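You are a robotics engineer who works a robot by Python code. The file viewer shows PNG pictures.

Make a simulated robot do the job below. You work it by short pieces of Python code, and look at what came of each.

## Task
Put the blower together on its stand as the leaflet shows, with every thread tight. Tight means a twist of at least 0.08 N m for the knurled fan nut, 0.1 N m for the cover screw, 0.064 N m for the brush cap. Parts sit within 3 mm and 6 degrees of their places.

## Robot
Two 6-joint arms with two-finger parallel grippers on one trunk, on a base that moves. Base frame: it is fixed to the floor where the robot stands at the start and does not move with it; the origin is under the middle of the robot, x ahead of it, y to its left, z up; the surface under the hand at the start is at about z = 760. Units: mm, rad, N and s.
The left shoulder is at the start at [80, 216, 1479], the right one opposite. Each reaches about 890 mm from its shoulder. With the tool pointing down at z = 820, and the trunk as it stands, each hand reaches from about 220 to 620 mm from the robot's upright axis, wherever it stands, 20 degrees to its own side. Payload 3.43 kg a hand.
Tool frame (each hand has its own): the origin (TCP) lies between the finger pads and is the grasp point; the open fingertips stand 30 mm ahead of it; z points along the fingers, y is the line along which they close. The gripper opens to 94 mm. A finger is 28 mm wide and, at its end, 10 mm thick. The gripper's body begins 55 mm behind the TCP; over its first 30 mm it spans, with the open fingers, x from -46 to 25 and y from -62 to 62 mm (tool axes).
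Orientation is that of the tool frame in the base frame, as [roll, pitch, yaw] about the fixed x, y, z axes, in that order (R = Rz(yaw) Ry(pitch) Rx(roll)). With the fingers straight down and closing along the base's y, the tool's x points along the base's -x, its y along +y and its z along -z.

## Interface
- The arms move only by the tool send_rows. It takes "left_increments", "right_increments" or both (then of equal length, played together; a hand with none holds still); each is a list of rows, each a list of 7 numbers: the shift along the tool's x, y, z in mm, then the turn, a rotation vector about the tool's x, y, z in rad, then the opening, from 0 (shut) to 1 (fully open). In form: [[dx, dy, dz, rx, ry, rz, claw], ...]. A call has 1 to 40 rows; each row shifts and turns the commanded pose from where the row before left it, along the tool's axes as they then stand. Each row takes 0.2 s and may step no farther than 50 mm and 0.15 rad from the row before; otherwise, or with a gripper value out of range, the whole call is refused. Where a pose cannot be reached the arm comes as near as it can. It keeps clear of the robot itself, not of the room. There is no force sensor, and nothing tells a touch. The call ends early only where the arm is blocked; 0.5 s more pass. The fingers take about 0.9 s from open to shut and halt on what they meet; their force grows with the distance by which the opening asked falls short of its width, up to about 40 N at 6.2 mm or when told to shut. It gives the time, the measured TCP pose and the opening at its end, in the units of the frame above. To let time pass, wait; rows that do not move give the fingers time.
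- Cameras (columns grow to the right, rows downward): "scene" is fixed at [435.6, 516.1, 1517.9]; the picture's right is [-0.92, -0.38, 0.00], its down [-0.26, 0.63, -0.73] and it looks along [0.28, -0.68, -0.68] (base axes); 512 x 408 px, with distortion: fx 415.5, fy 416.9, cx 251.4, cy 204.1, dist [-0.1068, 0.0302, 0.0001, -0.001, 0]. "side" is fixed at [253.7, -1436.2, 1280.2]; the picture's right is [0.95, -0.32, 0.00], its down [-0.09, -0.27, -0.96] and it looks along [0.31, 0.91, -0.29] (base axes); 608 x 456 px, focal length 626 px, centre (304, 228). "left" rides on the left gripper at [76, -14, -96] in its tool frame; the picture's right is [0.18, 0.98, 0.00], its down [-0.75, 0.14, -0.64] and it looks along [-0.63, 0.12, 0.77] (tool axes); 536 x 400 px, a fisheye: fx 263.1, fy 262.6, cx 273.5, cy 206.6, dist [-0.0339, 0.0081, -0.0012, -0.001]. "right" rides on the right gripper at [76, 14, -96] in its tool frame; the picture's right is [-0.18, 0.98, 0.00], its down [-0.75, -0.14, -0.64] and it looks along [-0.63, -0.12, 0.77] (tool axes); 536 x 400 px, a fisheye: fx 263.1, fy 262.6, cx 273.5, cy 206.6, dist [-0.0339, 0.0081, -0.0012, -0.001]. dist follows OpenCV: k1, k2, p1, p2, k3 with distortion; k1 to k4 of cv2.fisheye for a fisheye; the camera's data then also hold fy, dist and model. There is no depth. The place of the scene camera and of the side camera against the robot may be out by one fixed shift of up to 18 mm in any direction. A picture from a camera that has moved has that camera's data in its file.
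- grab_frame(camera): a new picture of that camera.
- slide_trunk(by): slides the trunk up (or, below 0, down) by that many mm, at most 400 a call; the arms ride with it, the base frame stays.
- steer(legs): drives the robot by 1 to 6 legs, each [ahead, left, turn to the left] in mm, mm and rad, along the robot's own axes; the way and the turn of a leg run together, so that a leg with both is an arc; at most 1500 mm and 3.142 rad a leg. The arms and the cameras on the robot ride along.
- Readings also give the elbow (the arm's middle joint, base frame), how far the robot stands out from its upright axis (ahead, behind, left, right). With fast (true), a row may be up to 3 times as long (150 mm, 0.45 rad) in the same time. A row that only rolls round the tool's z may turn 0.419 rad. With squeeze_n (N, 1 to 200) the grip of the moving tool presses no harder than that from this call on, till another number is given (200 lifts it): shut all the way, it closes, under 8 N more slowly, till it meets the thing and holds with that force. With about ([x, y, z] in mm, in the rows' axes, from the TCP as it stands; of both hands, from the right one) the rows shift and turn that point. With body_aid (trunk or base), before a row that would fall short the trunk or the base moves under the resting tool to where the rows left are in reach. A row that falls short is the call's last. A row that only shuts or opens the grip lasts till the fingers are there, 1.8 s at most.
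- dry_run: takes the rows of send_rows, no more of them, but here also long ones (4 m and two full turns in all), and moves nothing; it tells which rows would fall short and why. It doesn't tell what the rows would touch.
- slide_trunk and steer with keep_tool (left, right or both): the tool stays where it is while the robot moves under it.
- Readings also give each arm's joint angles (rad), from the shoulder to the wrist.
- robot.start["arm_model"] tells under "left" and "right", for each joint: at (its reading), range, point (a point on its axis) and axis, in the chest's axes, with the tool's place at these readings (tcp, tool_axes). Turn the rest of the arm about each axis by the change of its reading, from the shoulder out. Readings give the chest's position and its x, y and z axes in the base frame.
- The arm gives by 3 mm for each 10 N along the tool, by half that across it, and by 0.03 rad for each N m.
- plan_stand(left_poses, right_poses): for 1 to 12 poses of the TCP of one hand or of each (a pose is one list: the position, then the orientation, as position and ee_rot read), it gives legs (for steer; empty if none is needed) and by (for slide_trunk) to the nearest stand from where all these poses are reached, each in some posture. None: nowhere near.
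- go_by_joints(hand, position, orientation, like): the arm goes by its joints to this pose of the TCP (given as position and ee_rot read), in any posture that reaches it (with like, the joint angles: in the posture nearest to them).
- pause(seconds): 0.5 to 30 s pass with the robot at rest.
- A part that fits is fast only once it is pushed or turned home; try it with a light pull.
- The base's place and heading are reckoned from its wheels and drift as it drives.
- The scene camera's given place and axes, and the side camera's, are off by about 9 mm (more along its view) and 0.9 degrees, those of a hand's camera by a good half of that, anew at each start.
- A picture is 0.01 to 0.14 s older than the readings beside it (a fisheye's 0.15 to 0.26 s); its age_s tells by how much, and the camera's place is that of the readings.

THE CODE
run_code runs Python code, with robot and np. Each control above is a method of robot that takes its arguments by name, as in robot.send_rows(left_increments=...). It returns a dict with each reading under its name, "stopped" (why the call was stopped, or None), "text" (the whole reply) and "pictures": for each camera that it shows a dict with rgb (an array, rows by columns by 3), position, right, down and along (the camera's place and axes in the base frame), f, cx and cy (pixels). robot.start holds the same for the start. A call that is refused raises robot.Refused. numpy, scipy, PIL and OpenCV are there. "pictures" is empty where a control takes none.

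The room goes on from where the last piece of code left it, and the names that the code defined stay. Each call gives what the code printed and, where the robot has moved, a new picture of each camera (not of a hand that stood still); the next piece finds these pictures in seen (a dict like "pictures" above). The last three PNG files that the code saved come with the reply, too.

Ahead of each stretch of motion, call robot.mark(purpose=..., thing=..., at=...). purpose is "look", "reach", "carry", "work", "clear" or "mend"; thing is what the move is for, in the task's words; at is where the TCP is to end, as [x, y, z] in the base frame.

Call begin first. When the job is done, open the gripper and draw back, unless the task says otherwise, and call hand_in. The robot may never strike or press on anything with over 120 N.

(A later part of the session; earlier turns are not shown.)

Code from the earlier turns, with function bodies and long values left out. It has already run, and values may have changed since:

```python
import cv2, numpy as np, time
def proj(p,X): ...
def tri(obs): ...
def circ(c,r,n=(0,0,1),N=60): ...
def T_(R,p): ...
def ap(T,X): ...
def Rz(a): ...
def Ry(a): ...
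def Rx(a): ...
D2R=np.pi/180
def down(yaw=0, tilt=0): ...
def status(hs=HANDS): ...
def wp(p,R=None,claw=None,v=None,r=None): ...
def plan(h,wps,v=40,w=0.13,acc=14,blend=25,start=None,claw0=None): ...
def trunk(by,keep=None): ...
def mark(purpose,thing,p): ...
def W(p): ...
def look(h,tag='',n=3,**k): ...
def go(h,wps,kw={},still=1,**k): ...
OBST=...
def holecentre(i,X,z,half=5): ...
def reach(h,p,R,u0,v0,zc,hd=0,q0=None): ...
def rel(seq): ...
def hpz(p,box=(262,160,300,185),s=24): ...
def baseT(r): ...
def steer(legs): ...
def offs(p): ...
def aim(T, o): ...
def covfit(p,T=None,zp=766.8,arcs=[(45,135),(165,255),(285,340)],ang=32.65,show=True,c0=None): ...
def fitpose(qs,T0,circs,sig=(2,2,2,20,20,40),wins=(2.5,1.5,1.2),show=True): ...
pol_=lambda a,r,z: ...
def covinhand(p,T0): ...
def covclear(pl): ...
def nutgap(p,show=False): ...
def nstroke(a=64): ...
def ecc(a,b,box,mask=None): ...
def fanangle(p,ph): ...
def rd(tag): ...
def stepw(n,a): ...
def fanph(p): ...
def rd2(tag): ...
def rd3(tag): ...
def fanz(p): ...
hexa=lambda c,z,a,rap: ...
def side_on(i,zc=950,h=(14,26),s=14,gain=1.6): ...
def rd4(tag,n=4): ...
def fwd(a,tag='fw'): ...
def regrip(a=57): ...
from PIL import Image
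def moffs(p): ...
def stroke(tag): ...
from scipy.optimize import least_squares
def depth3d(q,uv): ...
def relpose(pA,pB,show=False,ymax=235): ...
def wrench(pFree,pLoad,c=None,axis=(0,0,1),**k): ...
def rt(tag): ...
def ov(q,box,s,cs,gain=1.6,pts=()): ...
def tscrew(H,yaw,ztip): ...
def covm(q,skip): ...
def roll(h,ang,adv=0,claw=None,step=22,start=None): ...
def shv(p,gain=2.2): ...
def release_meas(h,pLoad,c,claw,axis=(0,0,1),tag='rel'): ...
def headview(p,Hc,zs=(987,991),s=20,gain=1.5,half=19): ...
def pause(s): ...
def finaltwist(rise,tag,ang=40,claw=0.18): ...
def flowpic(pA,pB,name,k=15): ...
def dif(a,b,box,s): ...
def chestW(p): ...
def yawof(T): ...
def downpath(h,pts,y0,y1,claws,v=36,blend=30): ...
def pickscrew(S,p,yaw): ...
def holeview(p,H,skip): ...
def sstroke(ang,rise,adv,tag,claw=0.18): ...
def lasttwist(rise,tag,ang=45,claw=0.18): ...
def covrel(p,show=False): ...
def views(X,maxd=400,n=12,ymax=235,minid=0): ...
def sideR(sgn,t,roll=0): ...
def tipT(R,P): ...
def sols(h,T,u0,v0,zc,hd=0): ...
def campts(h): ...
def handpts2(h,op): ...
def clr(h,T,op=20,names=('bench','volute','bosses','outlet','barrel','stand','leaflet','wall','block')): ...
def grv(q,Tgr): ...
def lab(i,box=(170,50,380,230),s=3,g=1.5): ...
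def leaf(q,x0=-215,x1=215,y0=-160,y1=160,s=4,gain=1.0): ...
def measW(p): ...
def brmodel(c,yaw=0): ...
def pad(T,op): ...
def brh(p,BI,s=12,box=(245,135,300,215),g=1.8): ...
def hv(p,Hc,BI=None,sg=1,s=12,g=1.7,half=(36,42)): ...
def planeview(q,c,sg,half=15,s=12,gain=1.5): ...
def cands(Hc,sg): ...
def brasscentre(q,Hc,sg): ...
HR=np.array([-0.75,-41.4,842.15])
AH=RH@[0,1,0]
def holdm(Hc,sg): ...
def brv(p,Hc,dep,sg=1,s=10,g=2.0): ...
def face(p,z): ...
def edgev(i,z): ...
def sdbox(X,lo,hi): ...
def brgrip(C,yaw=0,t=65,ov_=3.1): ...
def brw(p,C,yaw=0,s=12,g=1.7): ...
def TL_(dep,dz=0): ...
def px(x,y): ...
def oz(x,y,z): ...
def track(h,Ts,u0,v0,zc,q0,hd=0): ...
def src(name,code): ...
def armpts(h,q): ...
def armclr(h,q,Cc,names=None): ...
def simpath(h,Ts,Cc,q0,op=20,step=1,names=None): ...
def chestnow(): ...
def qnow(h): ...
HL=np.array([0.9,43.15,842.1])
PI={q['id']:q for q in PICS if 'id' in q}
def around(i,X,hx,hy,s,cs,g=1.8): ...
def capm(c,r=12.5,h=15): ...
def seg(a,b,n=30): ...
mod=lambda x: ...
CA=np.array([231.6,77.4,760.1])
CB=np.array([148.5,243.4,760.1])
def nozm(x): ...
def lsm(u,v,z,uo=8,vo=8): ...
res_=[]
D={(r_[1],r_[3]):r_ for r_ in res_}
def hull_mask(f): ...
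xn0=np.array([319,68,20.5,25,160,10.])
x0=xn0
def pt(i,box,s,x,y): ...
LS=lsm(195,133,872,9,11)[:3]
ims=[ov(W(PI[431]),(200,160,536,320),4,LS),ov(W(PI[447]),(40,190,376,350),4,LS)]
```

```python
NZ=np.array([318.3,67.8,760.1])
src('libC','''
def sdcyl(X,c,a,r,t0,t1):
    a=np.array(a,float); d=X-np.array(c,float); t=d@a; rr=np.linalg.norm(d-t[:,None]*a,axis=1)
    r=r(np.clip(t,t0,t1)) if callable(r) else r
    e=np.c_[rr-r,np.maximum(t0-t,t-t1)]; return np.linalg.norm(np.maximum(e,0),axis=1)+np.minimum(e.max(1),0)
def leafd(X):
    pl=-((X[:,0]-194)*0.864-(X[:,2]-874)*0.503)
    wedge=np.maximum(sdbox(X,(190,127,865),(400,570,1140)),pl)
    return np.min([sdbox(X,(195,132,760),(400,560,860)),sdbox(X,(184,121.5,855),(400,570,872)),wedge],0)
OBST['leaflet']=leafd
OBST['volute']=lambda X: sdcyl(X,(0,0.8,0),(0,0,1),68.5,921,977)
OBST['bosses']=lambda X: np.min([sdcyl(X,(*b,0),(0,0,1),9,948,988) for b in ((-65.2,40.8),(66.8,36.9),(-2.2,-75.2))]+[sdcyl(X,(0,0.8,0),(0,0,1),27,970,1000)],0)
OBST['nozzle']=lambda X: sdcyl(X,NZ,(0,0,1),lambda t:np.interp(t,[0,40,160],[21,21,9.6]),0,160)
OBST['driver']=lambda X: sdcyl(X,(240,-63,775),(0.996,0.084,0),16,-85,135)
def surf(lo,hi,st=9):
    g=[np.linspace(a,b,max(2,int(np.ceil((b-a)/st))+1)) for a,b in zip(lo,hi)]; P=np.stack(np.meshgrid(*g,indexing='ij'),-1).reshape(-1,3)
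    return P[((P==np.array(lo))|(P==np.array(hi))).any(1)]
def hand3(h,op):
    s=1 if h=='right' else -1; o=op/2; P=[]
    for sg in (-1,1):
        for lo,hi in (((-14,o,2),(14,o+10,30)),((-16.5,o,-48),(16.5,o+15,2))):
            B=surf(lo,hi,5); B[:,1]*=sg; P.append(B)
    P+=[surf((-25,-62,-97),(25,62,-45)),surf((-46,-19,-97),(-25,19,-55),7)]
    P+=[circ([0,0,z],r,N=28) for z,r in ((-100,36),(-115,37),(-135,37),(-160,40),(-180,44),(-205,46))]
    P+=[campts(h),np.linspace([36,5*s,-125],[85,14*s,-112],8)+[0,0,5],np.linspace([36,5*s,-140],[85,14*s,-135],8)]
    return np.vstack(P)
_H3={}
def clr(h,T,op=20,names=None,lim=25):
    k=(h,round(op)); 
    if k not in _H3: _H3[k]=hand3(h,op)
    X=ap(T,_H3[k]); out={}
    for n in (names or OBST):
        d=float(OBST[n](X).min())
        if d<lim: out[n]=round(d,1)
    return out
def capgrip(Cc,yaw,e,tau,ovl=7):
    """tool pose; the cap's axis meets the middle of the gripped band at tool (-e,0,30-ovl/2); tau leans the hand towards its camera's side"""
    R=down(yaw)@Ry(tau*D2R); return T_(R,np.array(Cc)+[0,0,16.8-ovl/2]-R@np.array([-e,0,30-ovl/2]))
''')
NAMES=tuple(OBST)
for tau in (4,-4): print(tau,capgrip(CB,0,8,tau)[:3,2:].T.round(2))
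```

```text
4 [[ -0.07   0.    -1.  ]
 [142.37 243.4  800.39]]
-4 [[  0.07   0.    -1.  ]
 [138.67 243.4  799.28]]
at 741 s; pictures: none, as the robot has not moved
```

```python
src('libC2','''
def capgrip(Cc,yaw,e,tau,ovl=7):
    R=down(yaw)@Ry(-tau*D2R); return T_(R,np.array(Cc)+[0,0,16.8-ovl/2]-R@np.array([-e,0,30-ovl/2]))
def tst(h,T,u0,v0,zc,q0=None,op=40,hd=0):
    e,m,j,q=reach(h,T[:3,3],T[:3,:3],u0,v0,zc,hd,q0); return 'e %.0f m %.2f j%d q %s'%(e,m,j,q.tolist()),armclr(h,q,T_(Rz(hd*D2R),[u0,v0,zc]))
''')
for e,tau in ((0,0),(0,8),(0,10),(7,0),(8,4),(9,3),(6,6)):
    print(e,tau,'A',clr('right',capgrip(CA,90,e,tau),40),'B',clr('left',capgrip(CB,0,e,tau),40))
TA_=capgrip(CA,90,7,0); TB_=capgrip(CB,0,8,4)
for zc in (1350,1320,1290,1260):
    print(zc,'R-A st3',tst('right',TA_,-452,261,zc)); print(zc,'R-B st3',tst('right',TB_,-452,261,zc)); print(zc,'L-B st3',tst('left',TB_,-452,261,zc))
    for u0,v0 in ((-452,0),(-410,0)): print(zc,'L-A',u0,v0,tst('left',TA_,u0,v0,zc))
```

```text
0 0 A {'bench': 9.8, 'leaflet': -1.9, 'nozzle': 8.0} B {'bench': 9.8, 'leaflet': -6.9}
0 8 A {'bench': 7.9, 'leaflet': 9.9, 'nozzle': 7.9} B {'bench': 7.9, 'leaflet': 1.3}
0 10 A {'bench': 7.4, 'leaflet': 13.0, 'nozzle': 8.0} B {'bench': 7.4, 'leaflet': 4.4}
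7 0 A {'bench': 9.8, 'leaflet': 5.1, 'nozzle': 8.1} B {'bench': 9.8, 'leaflet': -3.5}
8 4 A {'bench': 8.3, 'leaflet': 11.9, 'nozzle': 8.1} B {'bench': 8.3, 'leaflet': 3.3}
9 3 A {'bench': 8.6, 'leaflet': 11.4, 'nozzle': 8.1} B {'bench': 8.6, 'leaflet': 2.8}
6 6 A {'bench': 7.7, 'leaflet': 12.8, 'nozzle': 8.2} B {'bench': 7.7, 'leaflet': 4.2}
1350 R-A st3 ('e 16 m 0.11 j3 q [-0.04, 0.98, 0.0, 0.14, 0.0, -1.13, -1.53]', {'volute': 51, 'bosses': 34, 'leaflet': 8, 'nozzle': 45})
1350 R-B st3 ('e 0 m 0.56 j5 q [-0.38, 0.55, 0.0, 0.96, -0.03, -1.45, 0.38]', {'outlet': 14, 'leaflet': 35})
1350 L-B st3 ('e 0 m 0.60 j5 q [-0.44, 0.61, 0.0, 0.86, -0.03, -1.4, 0.44]', {'leaflet': 35})
1350 L-A -452 0 ('e 28 m 0.30 j3 q [-0.24, 0.91, 0.0, 0.34, 0.0, -1.23, 1.81]', {'volute': 59, 'bosses': 45, 'leaflet': 6, 'nozzle': 55})
1350 L-A -410 0 ('e 0 m 0.50 j3 q [-0.25, 0.78, 0.0, 0.54, 0.0, -1.32, 1.82]', {'volute': 44, 'bosses': 35, 'outlet': 55, 'leaflet': 1, 'nozzle': 31})
1320 R-A st3 ('e 0 m 0.34 j3 q [-0.04, 0.91, 0.0, 0.38, 0.0, -1.29, -1.53]', {'volute': 28, 'bosses': 13, 'outlet': 57, 'leaflet': 7, 'nozzle': 31})
1320 R-B st3 ('e 0 m 0.46 j5 q [-0.38, 0.53, 0.0, 1.08, -0.03, -1.55, 0.38]', {'volute': 58, 'bosses': 55, 'outlet': 0, 'leaflet': 34})
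1320 L-B st3 ('e 0 m 0.49 j5 q [-0.44, 0.58, 0.0, 0.99, -0.03, -1.51, 0.44]', {'leaflet': 33})
1320 L-A -452 0 ('e 12 m 0.43 j3 q [-0.24, 0.88, 0.0, 0.47, 0.0, -1.34, 1.81]', {'volute': 41, 'bosses': 31, 'outlet': 47, 'leaflet': 5, 'nozzle': 48})
1320 L-A -410 0 ('e 0 m 0.54 j5 q [-0.25, 0.73, 0.0, 0.74, 0.0, -1.47, 1.82]', {'volute': 22, 'bosses': 24, 'outlet': 26, 'leaflet': 0, 'nozzle': 29})
1290 R-A st3 ('e 0 m 0.53 j5 q [-0.04, 0.83, 0.0, 0.65, 0.0, -1.47, -1.53]', {'volute': -5, 'bosses': -11, 'outlet': 21, 'barrel': 51, 'stand': 57, 'leaflet': 7, 'nozzle': 29})
1290 R-B st3 ('e 0 m 0.36 j5 q [-0.38, 0.53, 0.0, 1.18, -0.03, -1.65, 0.38]', {'volute': 56, 'bosses': 54, 'outlet': -7, 'leaflet': 35})
1290 L-B st3 ('e 0 m 0.39 j5 q [-0.44, 0.58, 0.0, 1.1, -0.03, -1.61, 0.44]', {'leaflet': 35})
1290 L-A -452 0 ('e 0 m 0.26 j3 q [-0.24, 1.0, 0.0, 0.29, 0.0, -1.3, 1.81]', {'volute': 44, 'bosses': 32, 'outlet': 58, 'leaflet': 4, 'nozzle': 32})
1290 L-A -410 0 ('e 0 m 0.42 j5 q [-0.25, 0.7, 0.0, 0.88, 0.0, -1.58, 1.82]', {'volute': 8, 'bosses': 18, 'outlet': -2, 'leaflet': 0, 'nozzle': 30})
1260 R-A st3 ('e 0 m 0.41 j5 q [-0.04, 0.8, 0.0, 0.79, 0.0, -1.59, -1.53]', {'volute': -33, 'bosses': -28, 'outlet': -9, 'barrel': 25, 'stand': 35, 'leaflet': 7, 'nozzle': 31})
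1260 R-B st3 ('e 0 m 0.27 j5 q [-0.38, 0.54, 0.0, 1.26, -0.03, -1.74, 0.37]', {'volute': 56, 'bosses': 54, 'outlet': -9, 'leaflet': 35})
1260 L-B st3 ('e 0 m 0.30 j5 q [-0.44, 0.58, 0.0, 1.19, -0.03, -1.7, 0.43]', {'leaflet': 35})
1260 L-A -452 0 ('e 0 m 0.51 j5 q [-0.24, 0.9, 0.0, 0.6, 0.0, -1.5, 1.81]', {'volute': 12, 'bosses': 17, 'outlet': 16, 'leaflet': 4, 'nozzle': 31})
1260 L-A -410 0 ('e 0 m 0.32 j5 q [-0.25, 0.7, 0.0, 0.99, 0.0, -1.68, 1.82]', {'volute': 3, 'bosses': 16, 'outlet': -22, 'barrel': 54, 'leaflet': 0, 'nozzle': 29})
at 741 s; pictures: none, as the robot has not moved
```

```python
def outm(x):
    c=np.array([x[0],x[1],x[2]]); return [circ(c,x[3],n=AH,N=72),circ(c,x[4],n=AH,N=72),circ(c-AH*x[5],x[3],n=AH,N=72)]
xo=np.array([-43.2,118,953,16.7,14.5,28])
ims=[ov(W(PI[453]),(296,0,536,200),4,outm(xo),gain=2.6),ov(W(PI[449]),(296,0,536,200),4,outm(xo),gain=2.6)]
im2=[around(425,[-44,105,953],60,50,8,outm(xo),1.6),around(431,[-44,105,953],60,50,8,outm(xo),1.6)]
Image.fromarray(np.vstack([np.hstack(ims),np.hstack(im2)])).save('a.png')
print([(i,chestW(PI[i])[:3,3].round()) for i in (2,60,160,300,430) if i in PI])
```

```text
[(2, array([-711.,  -11., 1478.])), (60, array([-541.,   -0., 1509.])), (160, array([-450.,  -42., 1505.])), (300, array([-452.,  -42., 1505.])), (430, array([-450.,  -41., 1446.]))]
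at 741 s; pictures: a.png
```

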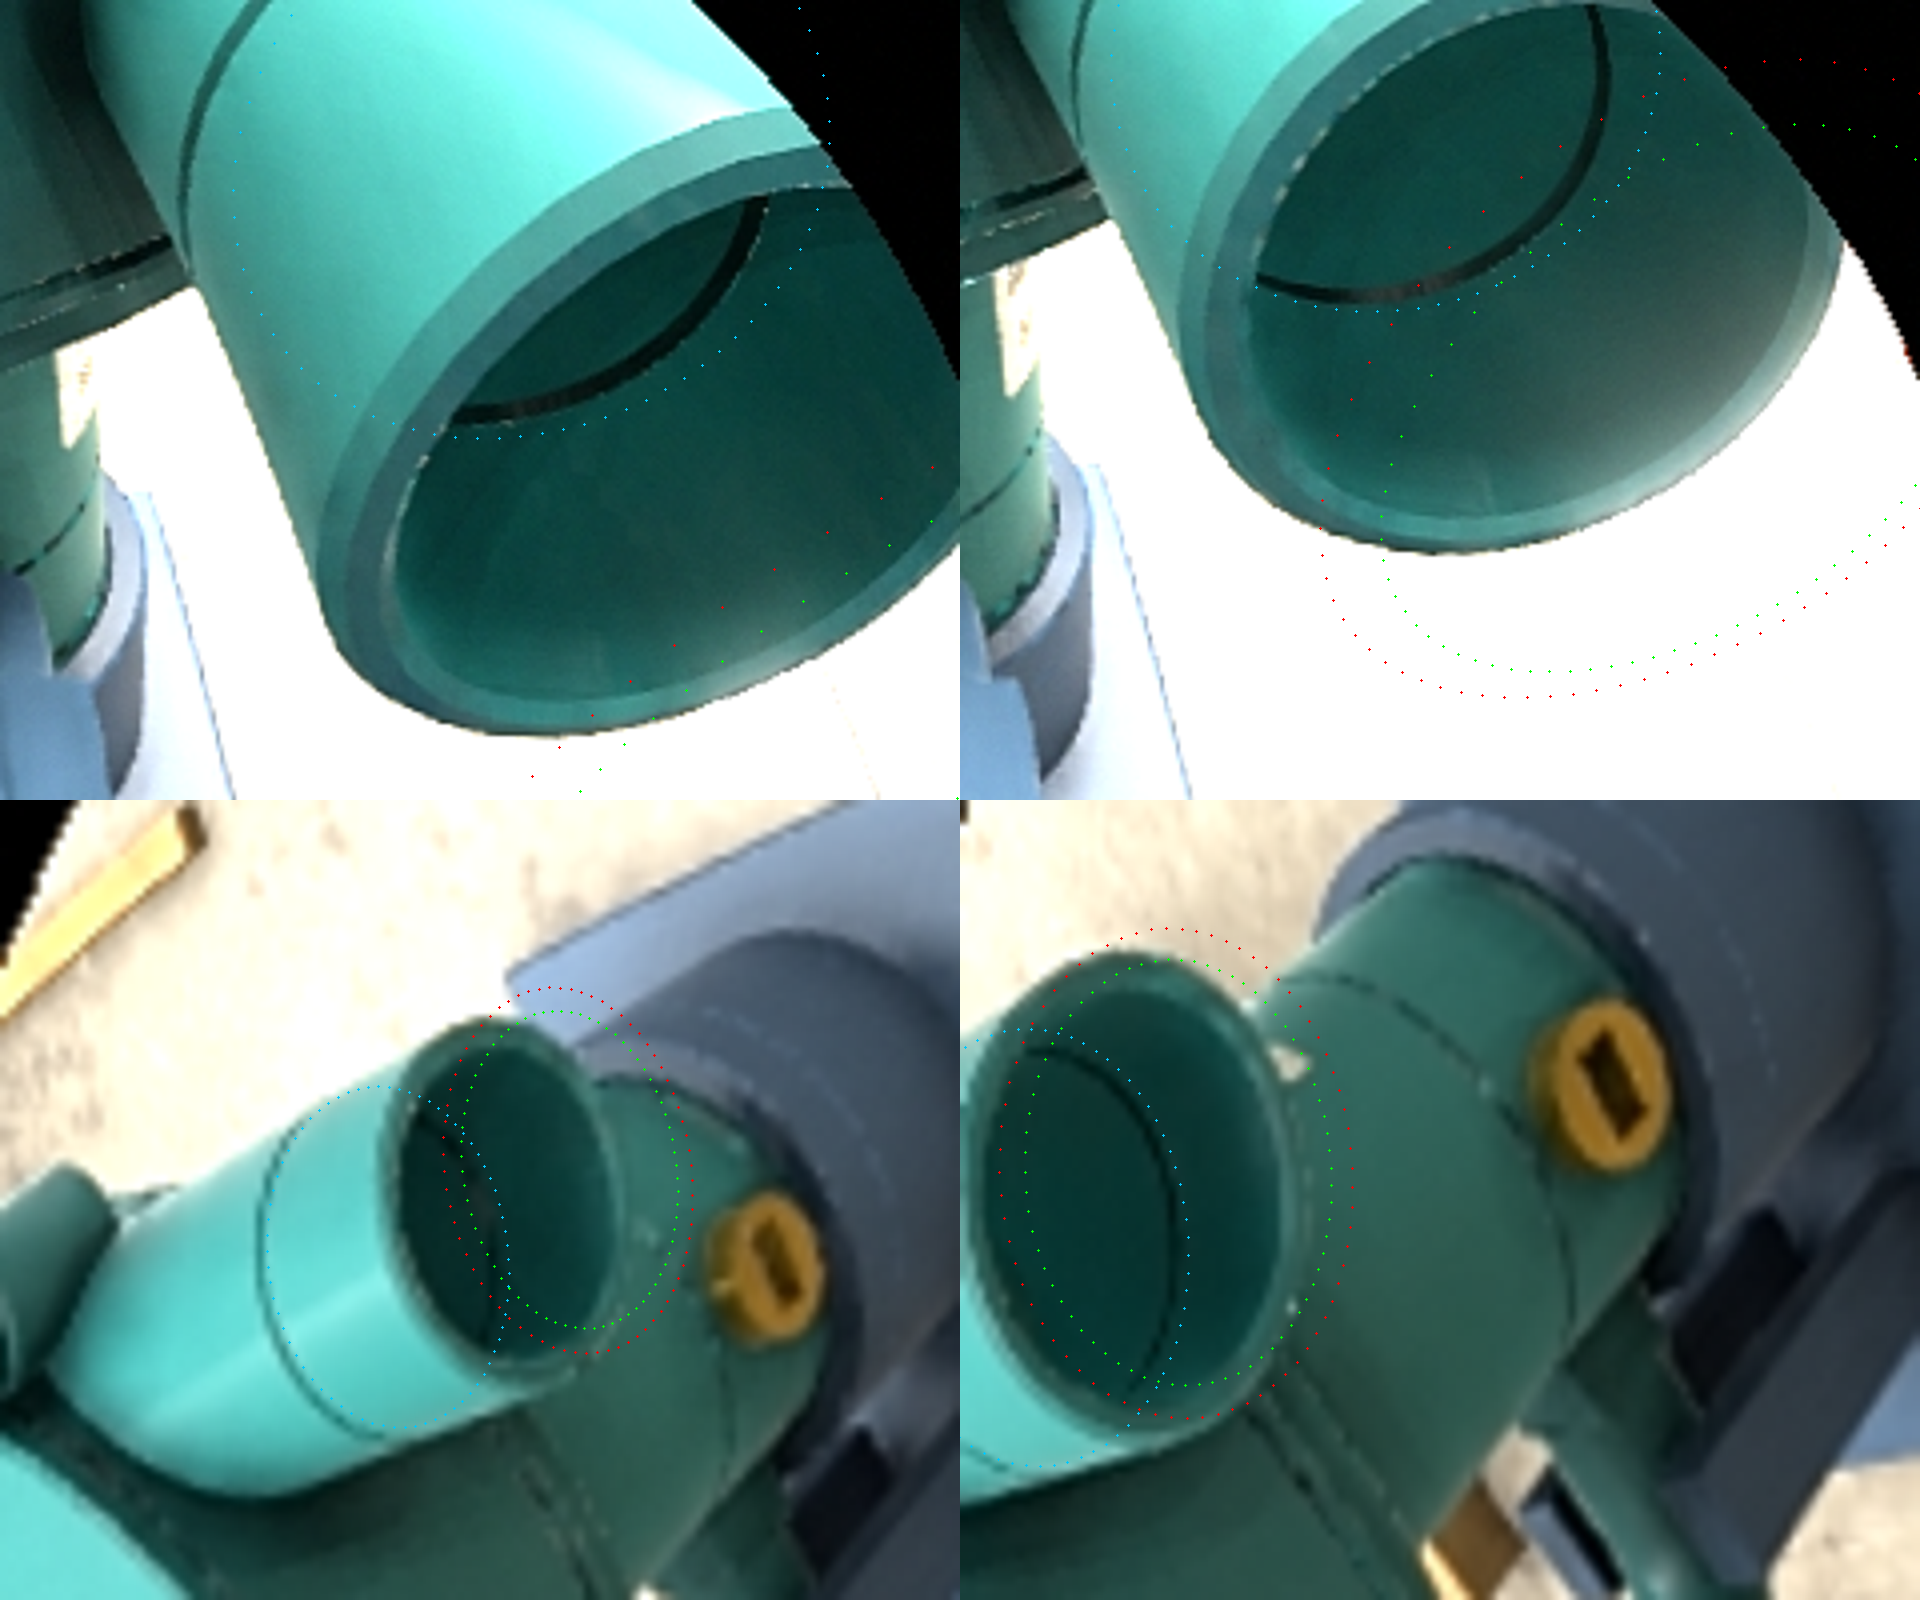

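```python
def P_(i,box,s,L,dx=0,dy=0): return (W(PI[i]),np.array([[box[0]+(x-dx)/s-0.5,box[1]+(y-dy)/s-0.5] for x,y in L]))
def bx(i,X,hx,hy):
    q=W(PI[i]); u=np.array(proj(q,np.array([X],float))).ravel().round().astype(int); return (int(np.clip(u[0]-hx,0,536-2*hx)),int(np.clip(u[1]-hy,0,400-2*hy)))
b425=bx(425,[-44,105,953],60,50); b431=bx(431,[-44,105,953],60,50)
obs_=[('face',P_(453,(296,0),4,[(820,147),(700,178),(560,255),(440,375),(370,490),(345,600)])),
('ch',P_(453,(296,0),4,[(790,108),(660,147),(520,232),(400,362),(335,480),(320,580)])),
('in',P_(453,(296,0),4,[(850,187),(760,193),(620,260),(490,375),(420,475),(396,570),(420,655),(500,695),(600,700),(750,650),(900,555)])),
('seam',P_(453,(296,0),4,[(265,5),(225,55),(195,130),(182,210)])),
('in',P_(449,(296,0),4,[(1590,3),(1480,25),(1360,100),(1280,205),(1248,320),(1265,420),(1330,487),(1450,520),(1600,495),(1720,420),(1790,315),(1808,220)],960)),
('ch',P_(449,(296,0),4,[(1400,5),(1300,75),(1220,180),(1180,300)],960)),
('seam',P_(449,(296,0),4,[(1095,5),(1078,60),(1076,110)],960)),
('seam',P_(425,b425,8,[(282,1140),(260,1230),(268,1310),(305,1385),(360,1432)],0,800)),
('in',P_(425,b425,8,[(480,1043),(420,1085),(397,1180),(420,1280),(480,1345),(570,1330),(612,1220),(585,1110)],0,800)),
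('in',P_(431,b431,8,[(1140,985),(1030,1045),(985,1180),(1030,1330),(1130,1398),(1240,1340),(1283,1180),(1240,1040)],960,800))]
def circs_o(x):
    c=x[:3]; a=Rz(x[9]*D2R)@Rx(x[10]*D2R)@np.array([0,1,0.])
    return {'face':(c,x[3]),'in':(c,x[4]),'ch':(c-a*x[6],x[5]),'seam':(c-a*x[7],x[8])},a
def reso(x,obs_):
    Cs,a=circs_o(x); out=[]
    for k,(q,uv) in obs_:
        c,r=Cs[k]; Pp=np.array(proj(q,circ(c,r,n=a,N=720))); d=uv[:,None]-Pp[None]; j=np.linalg.norm(d,axis=2).argmin(1); t=Pp[(j+1)%720]-Pp[j-1]; t/=np.linalg.norm(t,axis=1)[:,None]
        e=uv-Pp[j]; out.append(e[:,0]*t[:,1]-e[:,1]*t[:,0])
    return np.concatenate(out+[[(x[9]+1.2)/0.5,x[10]/0.5,(x[8]-x[5])/0.3]])
s=least_squares(reso,[-43,111,953,16,14.5,17,1,22,17,-1.2,0],args=(obs_,),loss='soft_l1',diff_step=None,x_scale=1.0)
xo=s.x; print(xo.round(2),np.sqrt(np.diag(np.linalg.inv(s.jac.T@s.jac))).round(2)*0.6,np.abs(s.fun).mean())
def outm2(x):
    Cs,a=circs_o(x); return [circ(c,r,n=a,N=72) for c,r in Cs.values()]
ims=[ov(W(PI[453]),(296,0,536,200),4,outm2(xo),gain=2.6),ov(W(PI[448]),(296,0,536,200),4,outm2(xo),gain=2.6)]
im2=[around(425,[-44,105,953],60,50,8,outm2(xo),1.6),around(431,[-44,105,953],60,50,8,outm2(xo),1.6)]
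Image.fromarray(np.vstack([np.hstack(ims),np.hstack(im2)])).save('a.png')
```

```text
[-43.44 106.26 949.99  16.8   15.24  17.89   0.4   19.46  17.93  -1.19  -0.47] [0.11 0.11 0.11 0.09 0.08 0.13 0.16 0.35 0.16 0.17 0.23] 0.6161146246543687
at 741 s; pictures: a.png
```

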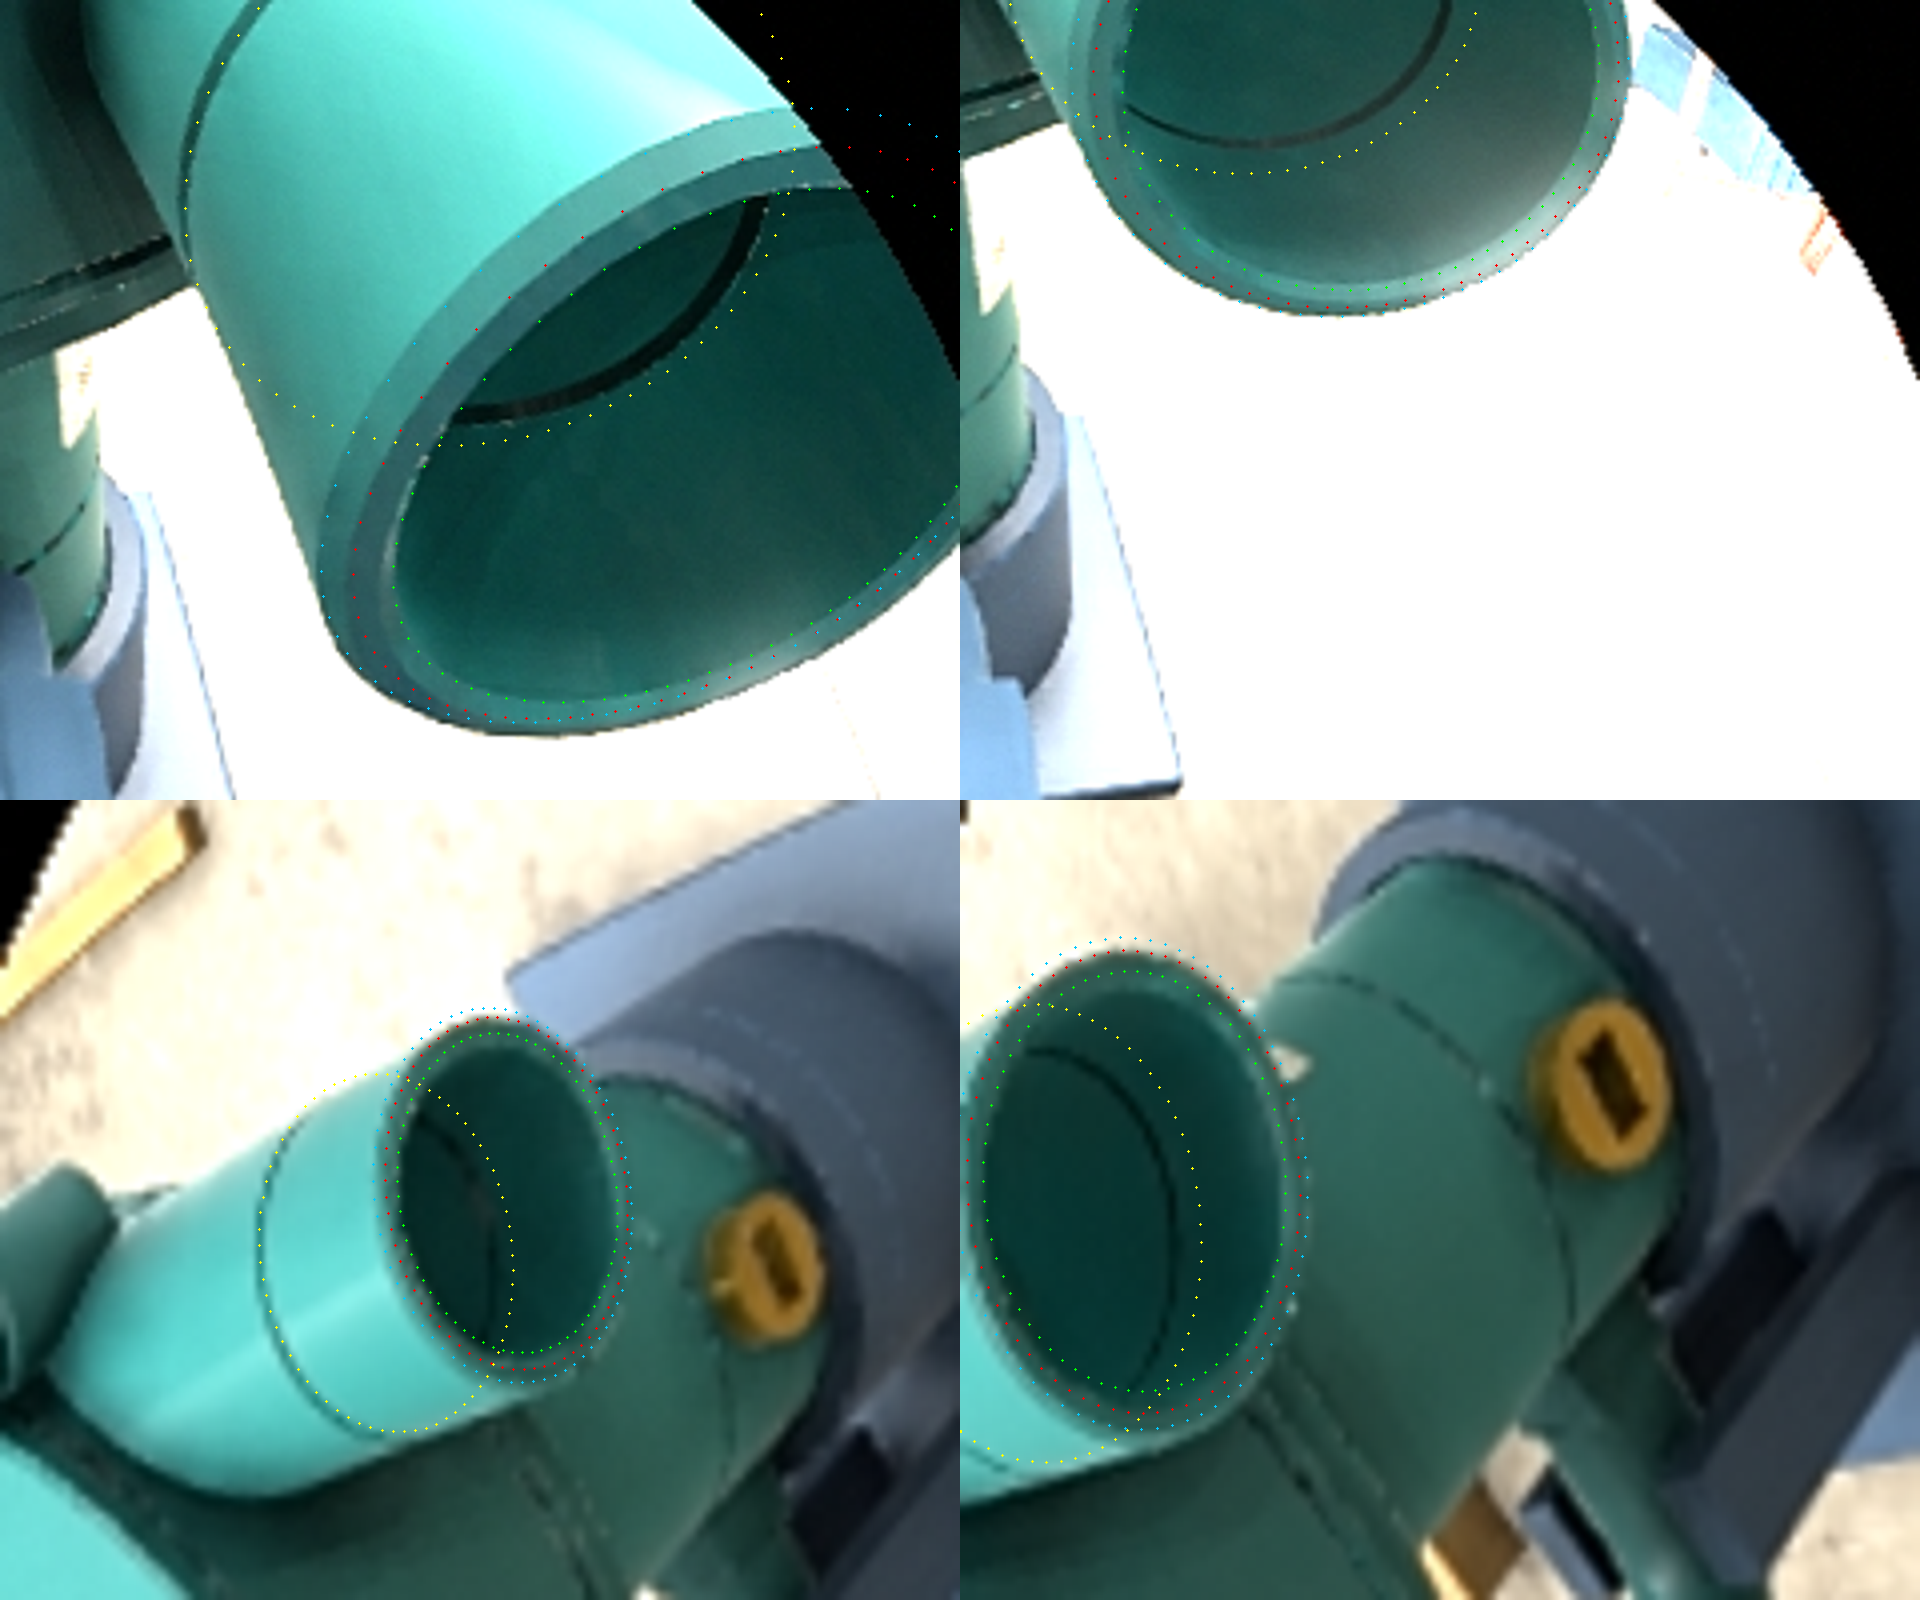

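```python
OE=np.array([-43.0,106.5,950.3])
OBST['outlet']=lambda X: sdcyl(X,OE,AH,18,-60,0)
src('libD','''
def nzpick(tau,psi,zg,var=1):
    """var 1: camera below/towards the robot; var -1: camera above"""
    R=Rz(psi*D2R)@Ry(-tau*D2R)@down(0 if var>0 else 180); return T_(R,NZ+[0,0,zg]-R@np.array([0,0,16.]))
def nzfinal(Tp,rho,dep,O=None,A=None):
    """tool pose with the mouth dep mm over the spigot; rho 0: wrist above the nozzle, positive: wrist towards the robot"""
    O=OE if O is None else O; A=AH if A is None else A
    w=-Tp[:3,2].copy(); w[2]=0
    w=w/np.linalg.norm(w); N0=T_(np.c_[w,np.cross([0,0,1],w),[0,0,1]],NZ)
    up=np.array([0,0,1.]); up=up-A*(up@A); up/=np.linalg.norm(up); bk=np.cross(up,A); x=np.cos(rho*D2R)*up+np.sin(rho*D2R)*bk
    return T_(np.c_[x,np.cross(A,x),A],O-A*dep)@inv(N0)@Tp
def best(h,T,u0,v0,zc):
    S=sols(h,T,u0,v0,zc); S.sort(key=lambda s:-s[0]); return [(s[0],s[1],s[2].tolist()) for s in S[:2]]
''')
for u0,v0 in ((-415,0),(-415,50),(-415,90),(-450,50)):
  print('=====',u0,v0)
  for zc in (1370,1340,1310):
    print(zc,'L-A',tst('left',TA_,u0,v0,zc))
    print('    HR',[tst('right',T_(sideR(1,90,0),HR-AH*dv),u0,v0,zc,[0.3,0.3,0,0.8,1.5,-1.8,1.1])[0][:16] for dv in (38,70)],'HL',[tst('left',T_(sideR(-1,90,0),HL+AH*dv),u0,v0,zc,[0.1,0.3,0,0.8,1.5,-1.6,1.1])[0][:16] for dv in (38,70)])
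```

```text
===== -415 0
1370 L-A ('e 6 m 0.00 j3 q [-0.25, 1.02, 0.0, 0.04, 0.0, -1.0, 1.82]', {'leaflet': 6, 'nozzle': 31})
    HR ['e 0 m 0.25 j5 q ', 'e 0 m 0.17 j5 q '] HL ['e 0 m 0.25 j5 q ', 'e 0 m 0.17 j5 q ']
1340 L-A ('e 0 m 0.52 j3 q [-0.25, 0.79, 0.0, 0.55, 0.0, -1.34, 1.82]', {'volute': 39, 'bosses': 31, 'outlet': 52, 'leaflet': 1, 'nozzle': 31})
    HR ['e 0 m 0.24 j5 q ', 'e 0 m 0.16 j5 q '] HL ['e 0 m 0.24 j5 q ', 'e 0 m 0.16 j5 q ']
1310 L-A ('e 0 m 0.52 j5 q [-0.25, 0.74, 0.0, 0.75, 0.0, -1.49, 1.82]', {'volute': 18, 'bosses': 22, 'outlet': 24, 'leaflet': 1, 'nozzle': 30})
    HR ['e 0 m 0.24 j5 q ', 'e 0 m 0.15 j5 q '] HL ['e 0 m 0.24 j5 q ', 'e 0 m 0.15 j5 q ']
===== -415 50
1370 L-A ('e 18 m 0.43 j3 q [-0.33, 0.8, 0.0, 0.47, 0.0, -1.26, 1.9]', {'bosses': 50, 'leaflet': 1, 'nozzle': 52})
    HR ['e 0 m 0.13 j5 q ', 'e 0 m 0.06 j5 q '] HL ['e 0 m 0.38 j5 q ', 'e 0 m 0.30 j5 q ']
1340 L-A ('e 3 m 0.05 j3 q [-0.33, 1.02, 0.0, 0.09, 0.0, -1.1, 1.9]', {'leaflet': 4, 'nozzle': 33})
    HR ['e 0 m 0.11 j5 q ', 'e 0 m 0.04 j5 q '] HL ['e 0 m 0.38 j5 q ', 'e 0 m 0.29 j5 q ']
1310 L-A ('e 0 m 0.54 j3 q [-0.33, 0.83, 0.0, 0.58, 0.0, -1.41, 1.9]', {'volute': 43, 'bosses': 37, 'outlet': 49, 'leaflet': 1, 'nozzle': 30})
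    HR ['e 0 m 0.10 j5 q ', 'e 0 m 0.02 j5 q '] HL ['e 0 m 0.38 j5 q ', 'e 0 m 0.29 j5 q ']
===== -415 90
1370 L-A ('e 29 m 0.41 j3 q [-0.39, 0.83, 0.0, 0.44, 0.0, -1.26, 1.96]', {'bosses': 59, 'leaflet': -4})
    HR ['e 0 m 0.04 j5 q ', 'e 0 m -0.01 j5 q'] HL ['e 0 m 0.49 j5 q ', 'e 0 m 0.40 j5 q ']
1340 L-A ('e 16 m 0.00 j3 q [-0.39, 1.05, 0.0, 0.04, 0.0, -1.08, 1.96]', {'leaflet': 0, 'nozzle': 46})
    HR ['e 0 m 0.02 j5 q ', 'e 0 m -0.05 j5 q'] HL ['e 0 m 0.49 j5 q ', 'e 0 m 0.40 j5 q ']
1310 L-A ('e 2 m 0.24 j3 q [-0.39, 0.98, 0.0, 0.27, 0.0, -1.25, 1.96]', {'bosses': 55, 'leaflet': 2, 'nozzle': 32})
    HR ['e 0 m 0.01 j5 q ', 'e 0 m -0.07 j5 q'] HL ['e 0 m 0.49 j5 q ', 'e 0 m 0.40 j5 q ']
===== -450 50
1370 L-A ('e 48 m 0.30 j3 q [-0.31, 0.89, 0.0, 0.34, 0.0, -1.21, 1.88]', {'bosses': 56, 'leaflet': -5})
    HR ['e 0 m 0.17 j5 q ', 'e 0 m 0.10 j5 q '] HL ['e 0 m 0.39 j5 q ', 'e 0 m 0.31 j5 q ']
1340 L-A ('e 32 m 0.35 j3 q [-0.31, 0.9, 0.0, 0.38, 0.0, -1.28, 1.88]', {'volute': 60, 'bosses': 47, 'leaflet': -4})
    HR ['e 0 m 0.15 j5 q ', 'e 0 m 0.08 j5 q '] HL ['e 0 m 0.38 j5 q ', 'e 0 m 0.31 j5 q ']
1310 L-A ('e 17 m 0.47 j3 q [-0.31, 0.88, 0.0, 0.5, 0.0, -1.36, 1.88]', {'volute': 47, 'bosses': 39, 'outlet': 48, 'leaflet': -1, 'nozzle': 54})
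    HR ['e 0 m 0.13 j5 q ', 'e 0 m 0.06 j5 q '] HL ['e 0 m 0.38 j5 q ', 'e 0 m 0.30 j5 q ']
at 741 s; pictures: none, as the robot has not moved
```

```python
import time as _t
t0=_t.time()
for tau,psi in ((20,10),(30,15),(40,15),(50,20)):
    Tp=nzpick(tau,psi,115); print('tau',tau,'psi',psi,clr('left',Tp,50,[n for n in OBST if n!='nozzle']), 'noz',clr('left',Tp,50,['nozzle']))
    for u0,v0 in ((-415,0),(-415,60)):
        print('  ',u0,v0,[ (zc,)+tst('left',Tp,u0,v0,zc) for zc in (1340,1400)])
        for zc in (1340,1450):
            print('      ins',zc,[(rho,[tst('left',nzfinal(Tp,rho,d),u0,v0,zc,[0.3,0,0,1.5,0.9,-1.6,-1.5])[0][:14] for d in (-15,19)]) for rho in (0,35,70,105)])
print(_t.time()-t0)
```

```text
tau 20 psi 10 {'leaflet': -2.3} noz {'nozzle': 9.7}
   -415 0 [(1340, 'e 0 m 0.72 j5 q [-0.27, 0.79, 0.0, 0.81, -0.15, -1.29, 0.47]', {'volute': 57, 'bosses': 57, 'leaflet': 20, 'nozzle': 58}), (1400, 'e 0 m 0.41 j3 q [-0.27, 0.88, 0.0, 0.44, -0.18, -1.01, 0.52]', {'leaflet': 19, 'nozzle': 58})]
      ins 1340 [(0, ['e 0 m -0.28 j5', 'e 0 m -0.21 j5']), (35, ['e 0 m -0.14 j5', 'e 0 m -0.07 j5']), (70, ['e 0 m -0.05 j5', 'e 0 m 0.03 j5 ']), (105, ['e 0 m -0.04 j5', 'e 0 m 0.04 j5 '])]
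      ins 1450 [(0, ['e 0 m -0.15 j5', 'e 0 m -0.09 j5']), (35, ['e 0 m -0.04 j5', 'e 0 m 0.03 j5 ']), (70, ['e 0 m 0.00 j5 ', 'e 0 m 0.08 j5 ']), (105, ['e 0 m -0.04 j5', 'e 0 m 0.04 j5 '])]
   -415 60 [(1340, 'e 0 m 0.57 j3 q [-0.36, 0.89, 0.0, 0.61, -0.19, -1.2, 0.58]', {'leaflet': 17, 'nozzle': 56}), (1400, 'e 15 m 0.30 j3 q [-0.36, 0.94, 0.0, 0.34, -0.2, -0.98, 0.62]', {'leaflet': 14})]
      ins 1340 [(0, ['e 0 m -0.15 j5', 'e 0 m -0.06 j5']), (35, ['e 0 m -0.01 j5', 'e 0 m 0.09 j5 ']), (70, ['e 0 m 0.10 j5 ', 'e 0 m 0.20 j5 ']), (105, ['e 0 m 0.11 j5 ', 'e 0 m 0.21 j5 '])]
      ins 1450 [(0, ['e 0 m -0.03 j5', 'e 0 m 0.05 j5 ']), (35, ['e 0 m 0.09 j5 ', 'e 0 m 0.18 j5 ']), (70, ['e 0 m 0.15 j5 ', 'e 0 m 0.24 j5 ']), (105, ['e 0 m 0.10 j5 ', 'e 0 m 0.19 j5 '])]
tau 30 psi 15 {'leaflet': 1.6} noz {'nozzle': 9.6}
   -415 0 [(1340, 'e 0 m 0.80 j5 q [-0.31, 0.67, 0.0, 0.97, -0.29, -1.21, 0.62]', {'volute': 26, 'bosses': 27, 'outlet': 36, 'leaflet': 29, 'nozzle': 59}), (1400, 'e 0 m 0.66 j3 q [-0.31, 0.72, 0.0, 0.7, -0.33, -0.99, 0.7]', {'bosses': 57, 'leaflet': 30})]
      ins 1340 [(0, ['e 0 m -0.29 j5', 'e 0 m -0.22 j5']), (35, ['e 0 m -0.08 j5', 'e 0 m -0.01 j5']), (70, ['e 0 m 0.06 j5 ', 'e 0 m 0.15 j5 ']), (105, ['e 0 m 0.08 j5 ', 'e 0 m 0.16 j5 '])]
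      ins 1450 [(0, ['e 0 m -0.12 j5', 'e 0 m -0.06 j5']), (35, ['e 0 m 0.05 j5 ', 'e 0 m 0.13 j5 ']), (70, ['e 0 m 0.13 j5 ', 'e 0 m 0.21 j5 ']), (105, ['e 0 m 0.06 j5 ', 'e 0 m 0.14 j5 '])]
   -415 60 [(1340, 'e 0 m 0.76 j3 q [-0.41, 0.77, 0.0, 0.8, -0.35, -1.16, 0.74]', {'volute': 52, 'bosses': 45, 'outlet': 60, 'leaflet': 32}), (1400, 'e 0 m 0.30 j3 q [-0.41, 0.91, 0.0, 0.33, -0.42, -0.86, 0.89]', {'leaflet': 32})]
      ins 1340 [(0, ['e 0 m -0.16 j5', 'e 0 m -0.09 j5']), (35, ['e 0 m 0.06 j5 ', 'e 0 m 0.16 j5 ']), (70, ['e 0 m 0.23 j5 ', 'e 0 m 0.34 j5 ']), (105, ['e 0 m 0.24 j5 ', 'e 0 m 0.35 j5 '])]
      ins 1450 [(0, ['e 0 m -0.00 j5', 'e 0 m 0.07 j5 ']), (35, ['e 0 m 0.20 j5 ', 'e 0 m 0.30 j5 ']), (70, ['e 0 m 0.29 j5 ', 'e 0 m 0.40 j5 ']), (105, ['e 0 m 0.21 j5 ', 'e 0 m 0.32 j5 '])]
tau 40 psi 15 {'leaflet': 4.5} noz {'nozzle': 9.3}
   -415 0 [(1340, 'e 0 m 0.92 j5 q [-0.34, 0.58, 0.0, 1.07, -0.43, -1.08, 0.7]', {'volute': 9, 'bosses': 5, 'outlet': 8, 'leaflet': 35}), (1400, 'e 0 m 0.78 j3 q [-0.34, 0.61, 0.0, 0.82, -0.49, -0.89, 0.81]', {'volute': 39, 'bosses': 24, 'outlet': 52, 'leaflet': 34})]
      ins 1340 [(0, ['e 0 m -0.30 j5', 'e 0 m -0.24 j5']), (35, ['e 0 m -0.01 j5', 'e 0 m 0.07 j5 ']), (70, ['e 0 m 0.19 j5 ', 'e 0 m 0.29 j5 ']), (105, ['e 0 m 0.21 j5 ', 'e 0 m 0.30 j5 '])]
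      ins 1450 [(0, ['e 0 m -0.09 j5', 'e 0 m -0.03 j5']), (35, ['e 0 m 0.16 j5 ', 'e 0 m 0.24 j5 ']), (70, ['e 0 m 0.27 j5 ', 'e 0 m 0.36 j5 ']), (105, ['e 0 m 0.17 j5 ', 'e 0 m 0.26 j5 '])]
   -415 60 [(1340, 'e 0 m 0.88 j3 q [-0.44, 0.67, 0.0, 0.91, -0.5, -1.07, 0.83]', {'volute': 27, 'bosses': 17, 'outlet': 26, 'leaflet': 35}), (1400, 'e 0 m 0.54 j3 q [-0.44, 0.74, 0.0, 0.58, -0.59, -0.84, 1.0]', {'volute': 54, 'bosses': 37, 'leaflet': 35})]
      ins 1340 [(0, ['e 0 m -0.19 j5', 'e 0 m -0.11 j5']), (35, ['e 0 m 0.14 j5 ', 'e 0 m 0.24 j5 ']), (70, ['e 0 m 0.38 j5 ', 'e 0 m 0.42 j3 ']), (105, ['e 0 m 0.39 j5 ', 'e 0 m 0.52 j5 '])]
      ins 1450 [(0, ['e 0 m 0.02 j5 ', 'e 0 m 0.09 j5 ']), (35, ['e 0 m 0.32 j5 ', 'e 0 m 0.42 j5 ']), (70, ['e 0 m 0.45 j5 ', 'e 0 m 0.58 j5 ']), (105, ['e 0 m 0.34 j5 ', 'e 0 m 0.45 j5 '])]
tau 50 psi 20 {'leaflet': 11.4} noz {'nozzle': 9.3}
   -415 0 [(1340, 'e 0 m 1.02 j3 q [-0.39, 0.54, 0.0, 1.05, -0.67, -0.99, 0.95]', {'volute': -12, 'bosses': -22, 'outlet': -10, 'barrel': 48, 'stand': 44, 'leaflet': 48}), (1400, 'e 0 m 0.73 j3 q [-0.39, 0.59, 0.0, 0.77, -0.79, -0.81, 1.14]', {'volute': 13, 'bosses': -2, 'outlet': 39, 'stand': 52, 'leaflet': 48})]
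      ins 1340 [(0, ['e 0 m -0.31 j5', 'e 0 m -0.26 j5']), (35, ['e 0 m 0.07 j5 ', 'e 0 m 0.15 j5 ']), (70, ['e 0 m 0.34 j5 ', 'e 0 m 0.39 j3 ']), (105, ['e 0 m 0.35 j5 ', 'e 0 m 0.46 j5 '])]
      ins 1450 [(0, ['e 0 m -0.06 j5', 'e 0 m -0.01 j5']), (35, ['e 0 m 0.28 j5 ', 'e 0 m 0.38 j5 ']), (70, ['e 0 m 0.43 j5 ', 'e 0 m 0.54 j5 ']), (105, ['e 0 m 0.29 j5 ', 'e 0 m 0.39 j5 '])]
   -415 60 [(1340, 'e 0 m 0.84 j3 q [-0.49, 0.64, 0.0, 0.87, -0.75, -0.99, 1.09]', {'volute': -1, 'bosses': -14, 'outlet': 7, 'stand': 46, 'leaflet': 49}), (1400, 'e 0 m 0.41 j3 q [-0.49, 0.76, 0.0, 0.44, -0.94, -0.79, 1.39]', {'volute': 24, 'bosses': 7, 'stand': 52, 'leaflet': 48})]
      ins 1340 [(0, ['e 0 m -0.21 j5', 'e 0 m -0.15 j5']), (35, ['e 0 m 0.23 j5 ', 'e 0 m 0.20 j3 ']), (70, ['e 0 m 0.36 j3 ', 'e 0 m 0.33 j3 ']), (105, ['e 0 m 0.56 j5 ', 'e 0 m 0.62 j1 '])]
      ins 1450 [(0, ['e 0 m 0.04 j5 ', 'e 0 m 0.11 j5 ']), (35, ['e 0 m 0.46 j5 ', 'e 0 m 0.52 j3 ']), (70, ['e 0 m 0.65 j5 ', 'e 0 m 0.64 j1 ']), (105, ['e 0 m 0.48 j5 ', 'e 0 m 0.62 j5 '])]
3.1805756092071533
at 741 s; pictures: none, as the robot has not moved
```

```python
TB_=capgrip(CB,0,9,6); print(clr('right',TB_,42))
o=np.array([-2,-2,-7,0,0,0.])
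Th_=aim(T_(TB_[:3,:3],TB_[:3,3]+[-6,0,45+66]),o)
w1=[wp([25,175,885],Rz(160*D2R)@sideR(1,45),0.2),wp(Th_[:3,3],Th_[:3,:3],0.45)]
pl=plan('right',w1); q=simpath('right',[a for a,b in pl],chestnow(),qnow('right'),42,2)
Cc1=T_(np.eye(3),[0,0,-66])@chestnow()
q=simpath('right',[T_(TB_[:3,:3],TB_[:3,3]+d) for d in ([-6,0,45],[-2,0,20],[0,0,0])],Cc1,q,42)
```

```text
{'bench': 7.4, 'leaflet': 7.2}
0 [  6. 119. 871.] e 0.0 m 0.17 j5 dq 0.00 [-0.58  0.46  0.    0.65 -0.87 -1.84 -0.85] {} {}
2 [ 13. 141. 877.] e 0.0 m 0.14 j5 dq 0.09 [-0.56  0.51  0.    0.66 -0.72 -1.86 -0.8 ] {} {}
4 [ 25. 172. 884.] e 0.0 m 0.13 j5 dq 0.10 [-0.53  0.57  0.    0.69 -0.51 -1.88 -0.7 ] {} {}
6 [ 43. 186. 890.] e 0.0 m 0.15 j5 dq 0.09 [-0.49  0.59  0.    0.74 -0.39 -1.86 -0.53] {} {}
8 [ 61. 199. 896.] e 0.0 m 0.18 j5 dq 0.09 [-0.45  0.59  0.    0.81 -0.29 -1.82 -0.35] {} {}
10 [ 80. 211. 901.] e 0.0 m 0.23 j5 dq 0.09 [-0.42  0.57  0.    0.9  -0.19 -1.77 -0.16] {} {}
12 [ 99. 223. 907.] e 0.0 m 0.30 j5 dq 0.09 [-0.4   0.55  0.    0.99 -0.12 -1.7   0.03] {} {}
14 [118. 236. 912.] e 0.0 m 0.40 j5 dq 0.10 [-0.39  0.52  0.    1.07 -0.06 -1.61  0.22] {} {}
16 [131. 244. 916.] e 0.0 m 0.48 j5 dq 0.05 [-0.38  0.49  0.    1.12 -0.04 -1.53  0.36] {} {}
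17 [133. 245. 917.] e 0.0 m 0.49 j5 dq 0.02 [-0.38  0.49  0.    1.12 -0.04 -1.52  0.38] {} {}
0 [131. 243. 844.] e 0.0 m 0.51 j5 dq 0.00 [-0.38  0.48  0.    1.11 -0.04 -1.5   0.38] {} {'outlet': 47}
1 [135. 243. 819.] e 0.0 m 0.60 j5 dq 0.12 [-0.38  0.51  0.    0.99 -0.04 -1.4   0.38] {'leaflet': 11.2} {'outlet': 43, 'leaflet': 55}
2 [137. 243. 799.] e 0.0 m 0.69 j5 dq 0.11 [-0.38  0.54  0.    0.88 -0.04 -1.32  0.39] {'bench': 7.4, 'leaflet': 7.2} {'outlet': 41, 'leaflet': 39}
at 741 s; pictures: none, as the robot has not moved
```

```python
Cc1=T_(np.eye(3),[0,0,-110])@chestnow()
q=simpath('right',[T_(TB_[:3,:3],TB_[:3,3]+d) for d in ([-6,0,45],[-2,0,20],[0,0,0])],Cc1,q,42)
w2=[wp(TB_[:3,3]+[-8,0,30],TB_[:3,:3]),wp([-20,225,850],Ry(-12*D2R)@down(0)),wp([-165,195,870],Ry(-15*D2R)@down(0))]
pl2=plan('right',w2,start=TB_); q=simpath('right',[a for a,b in pl2],Cc1,q,28,2)
print(armclr('left',qnow('left'),Cc1),ap(Cc1,armpts('left',qnow('left'))).round())
```

```text
0 [131. 243. 844.] e 0.0 m 0.37 j5 dq 0.00 [-0.38  0.48  0.    1.26 -0.04 -1.64  0.38] {} {'outlet': 27}
1 [135. 243. 819.] e 0.0 m 0.45 j5 dq 0.10 [-0.38  0.49  0.    1.16 -0.04 -1.55  0.38] {'leaflet': 11.2} {'outlet': 22, 'leaflet': 55}
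2 [137. 243. 799.] e 0.0 m 0.52 j5 dq 0.08 [-0.38  0.5   0.    1.08 -0.04 -1.48  0.38] {'bench': 7.4, 'leaflet': 7.2} {'bosses': 60, 'outlet': 19, 'leaflet': 39}
0 [135. 243. 805.] e 0.0 m 0.50 j5 dq 0.00 [-0.38  0.5   0.    1.11 -0.04 -1.51  0.38] {'bench': 13.9, 'leaflet': 8.9} {'bosses': 60, 'outlet': 20, 'leaflet': 44}
2 [105. 240. 832.] e 0.0 m 0.37 j5 dq 0.16 [-0.4   0.39  0.    1.36 -0.05 -1.64  0.39] {} {'outlet': 30}
4 [ 32. 231. 843.] e 0.0 m 0.29 j5 dq 0.16 [-0.46  0.17  0.    1.7  -0.08 -1.72  0.44] {} {'outlet': 50}
6 [-40. 221. 853.] e 0.0 m 0.25 j5 dq 0.13 [-0.53 -0.03  0.    1.97 -0.11 -1.75  0.5 ] {} {}
8 [-111.  206.  863.] e 0.0 m 0.24 j5 dq 0.10 [-0.63 -0.22  0.    2.19 -0.14 -1.77  0.59] {} {}
10 [-159.  196.  869.] e 0.0 m 0.25 j5 dq 0.05 [-0.73 -0.35  0.    2.31 -0.17 -1.76  0.69] {} {}
11 [-165.  195.  870.] e 0.0 m 0.25 j3 dq 0.02 [-0.75 -0.37  0.    2.32 -0.18 -1.76  0.7 ] {} {}
{} [[-374.  481. 1437.]
 [-374.  481. 1335.]
 [-363.  483. 1227.]
 [-303.  494.  978.]
 [-197.  513.  973.]
 [   6.  550. 1038.]
 [   6.  550.  968.]
 [   6.  551.  833.]]
at 741 s; pictures: none, as the robot has not moved
```

```python
Th_=aim(T_(TB_[:3,:3],TB_[:3,3]+[-8,0,45+110]),o)
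w1=[wp([25,175,890],Rz(160*D2R)@sideR(1,45),0.2),wp(Th_[:3,3],Th_[:3,:3],0.45)]
mark('reach','brush cap',TB_[:3,3])
go('right',w1,still=0)
r=trunk(-110); print(r['stopped'])
p=look('right','capBh'); print(offs(p)); status()
Image.fromarray(around(p,CB+[0,0,8],40,40,10,capm(CB,13.8,16.9))).save('a.png')
```

```text
None
pic 458 right n 195 rms 0.06 sd [0.08 0.09 0.06] tcp [128.56 239.94 844.5 ] vis-meas [-0.1 -2.  -0.4 -0.4 -2.4 -3.2] vis-cmd [-2.3 -5.4 -6.3  4.5 -0.2  1.5]
[-2.28 -5.38 -6.31  4.49 -0.22  1.55]
left cmd [  5.49 548.16 829.79] meas-cmd [0.38 1.95 4.15] rot(mrad,W) [ 7.5 -0.3 -3.8] grip 42.0 q [0.176, 0.096, 0.0, 1.777, -0.007, -1.871, -0.527]
right cmd [130.84 245.32 850.81] meas-cmd [-2.22 -3.41 -5.9 ] rot(mrad,W) [4.9 2.2 4.7] grip 41.8 q [-0.379, 0.473, 0.0, 1.267, -0.033, -1.641, 0.374]
t 746.5 chest [-453.15  265.39 1337.57]
at 746 s; pictures: scene, right, left, side, a.png
```

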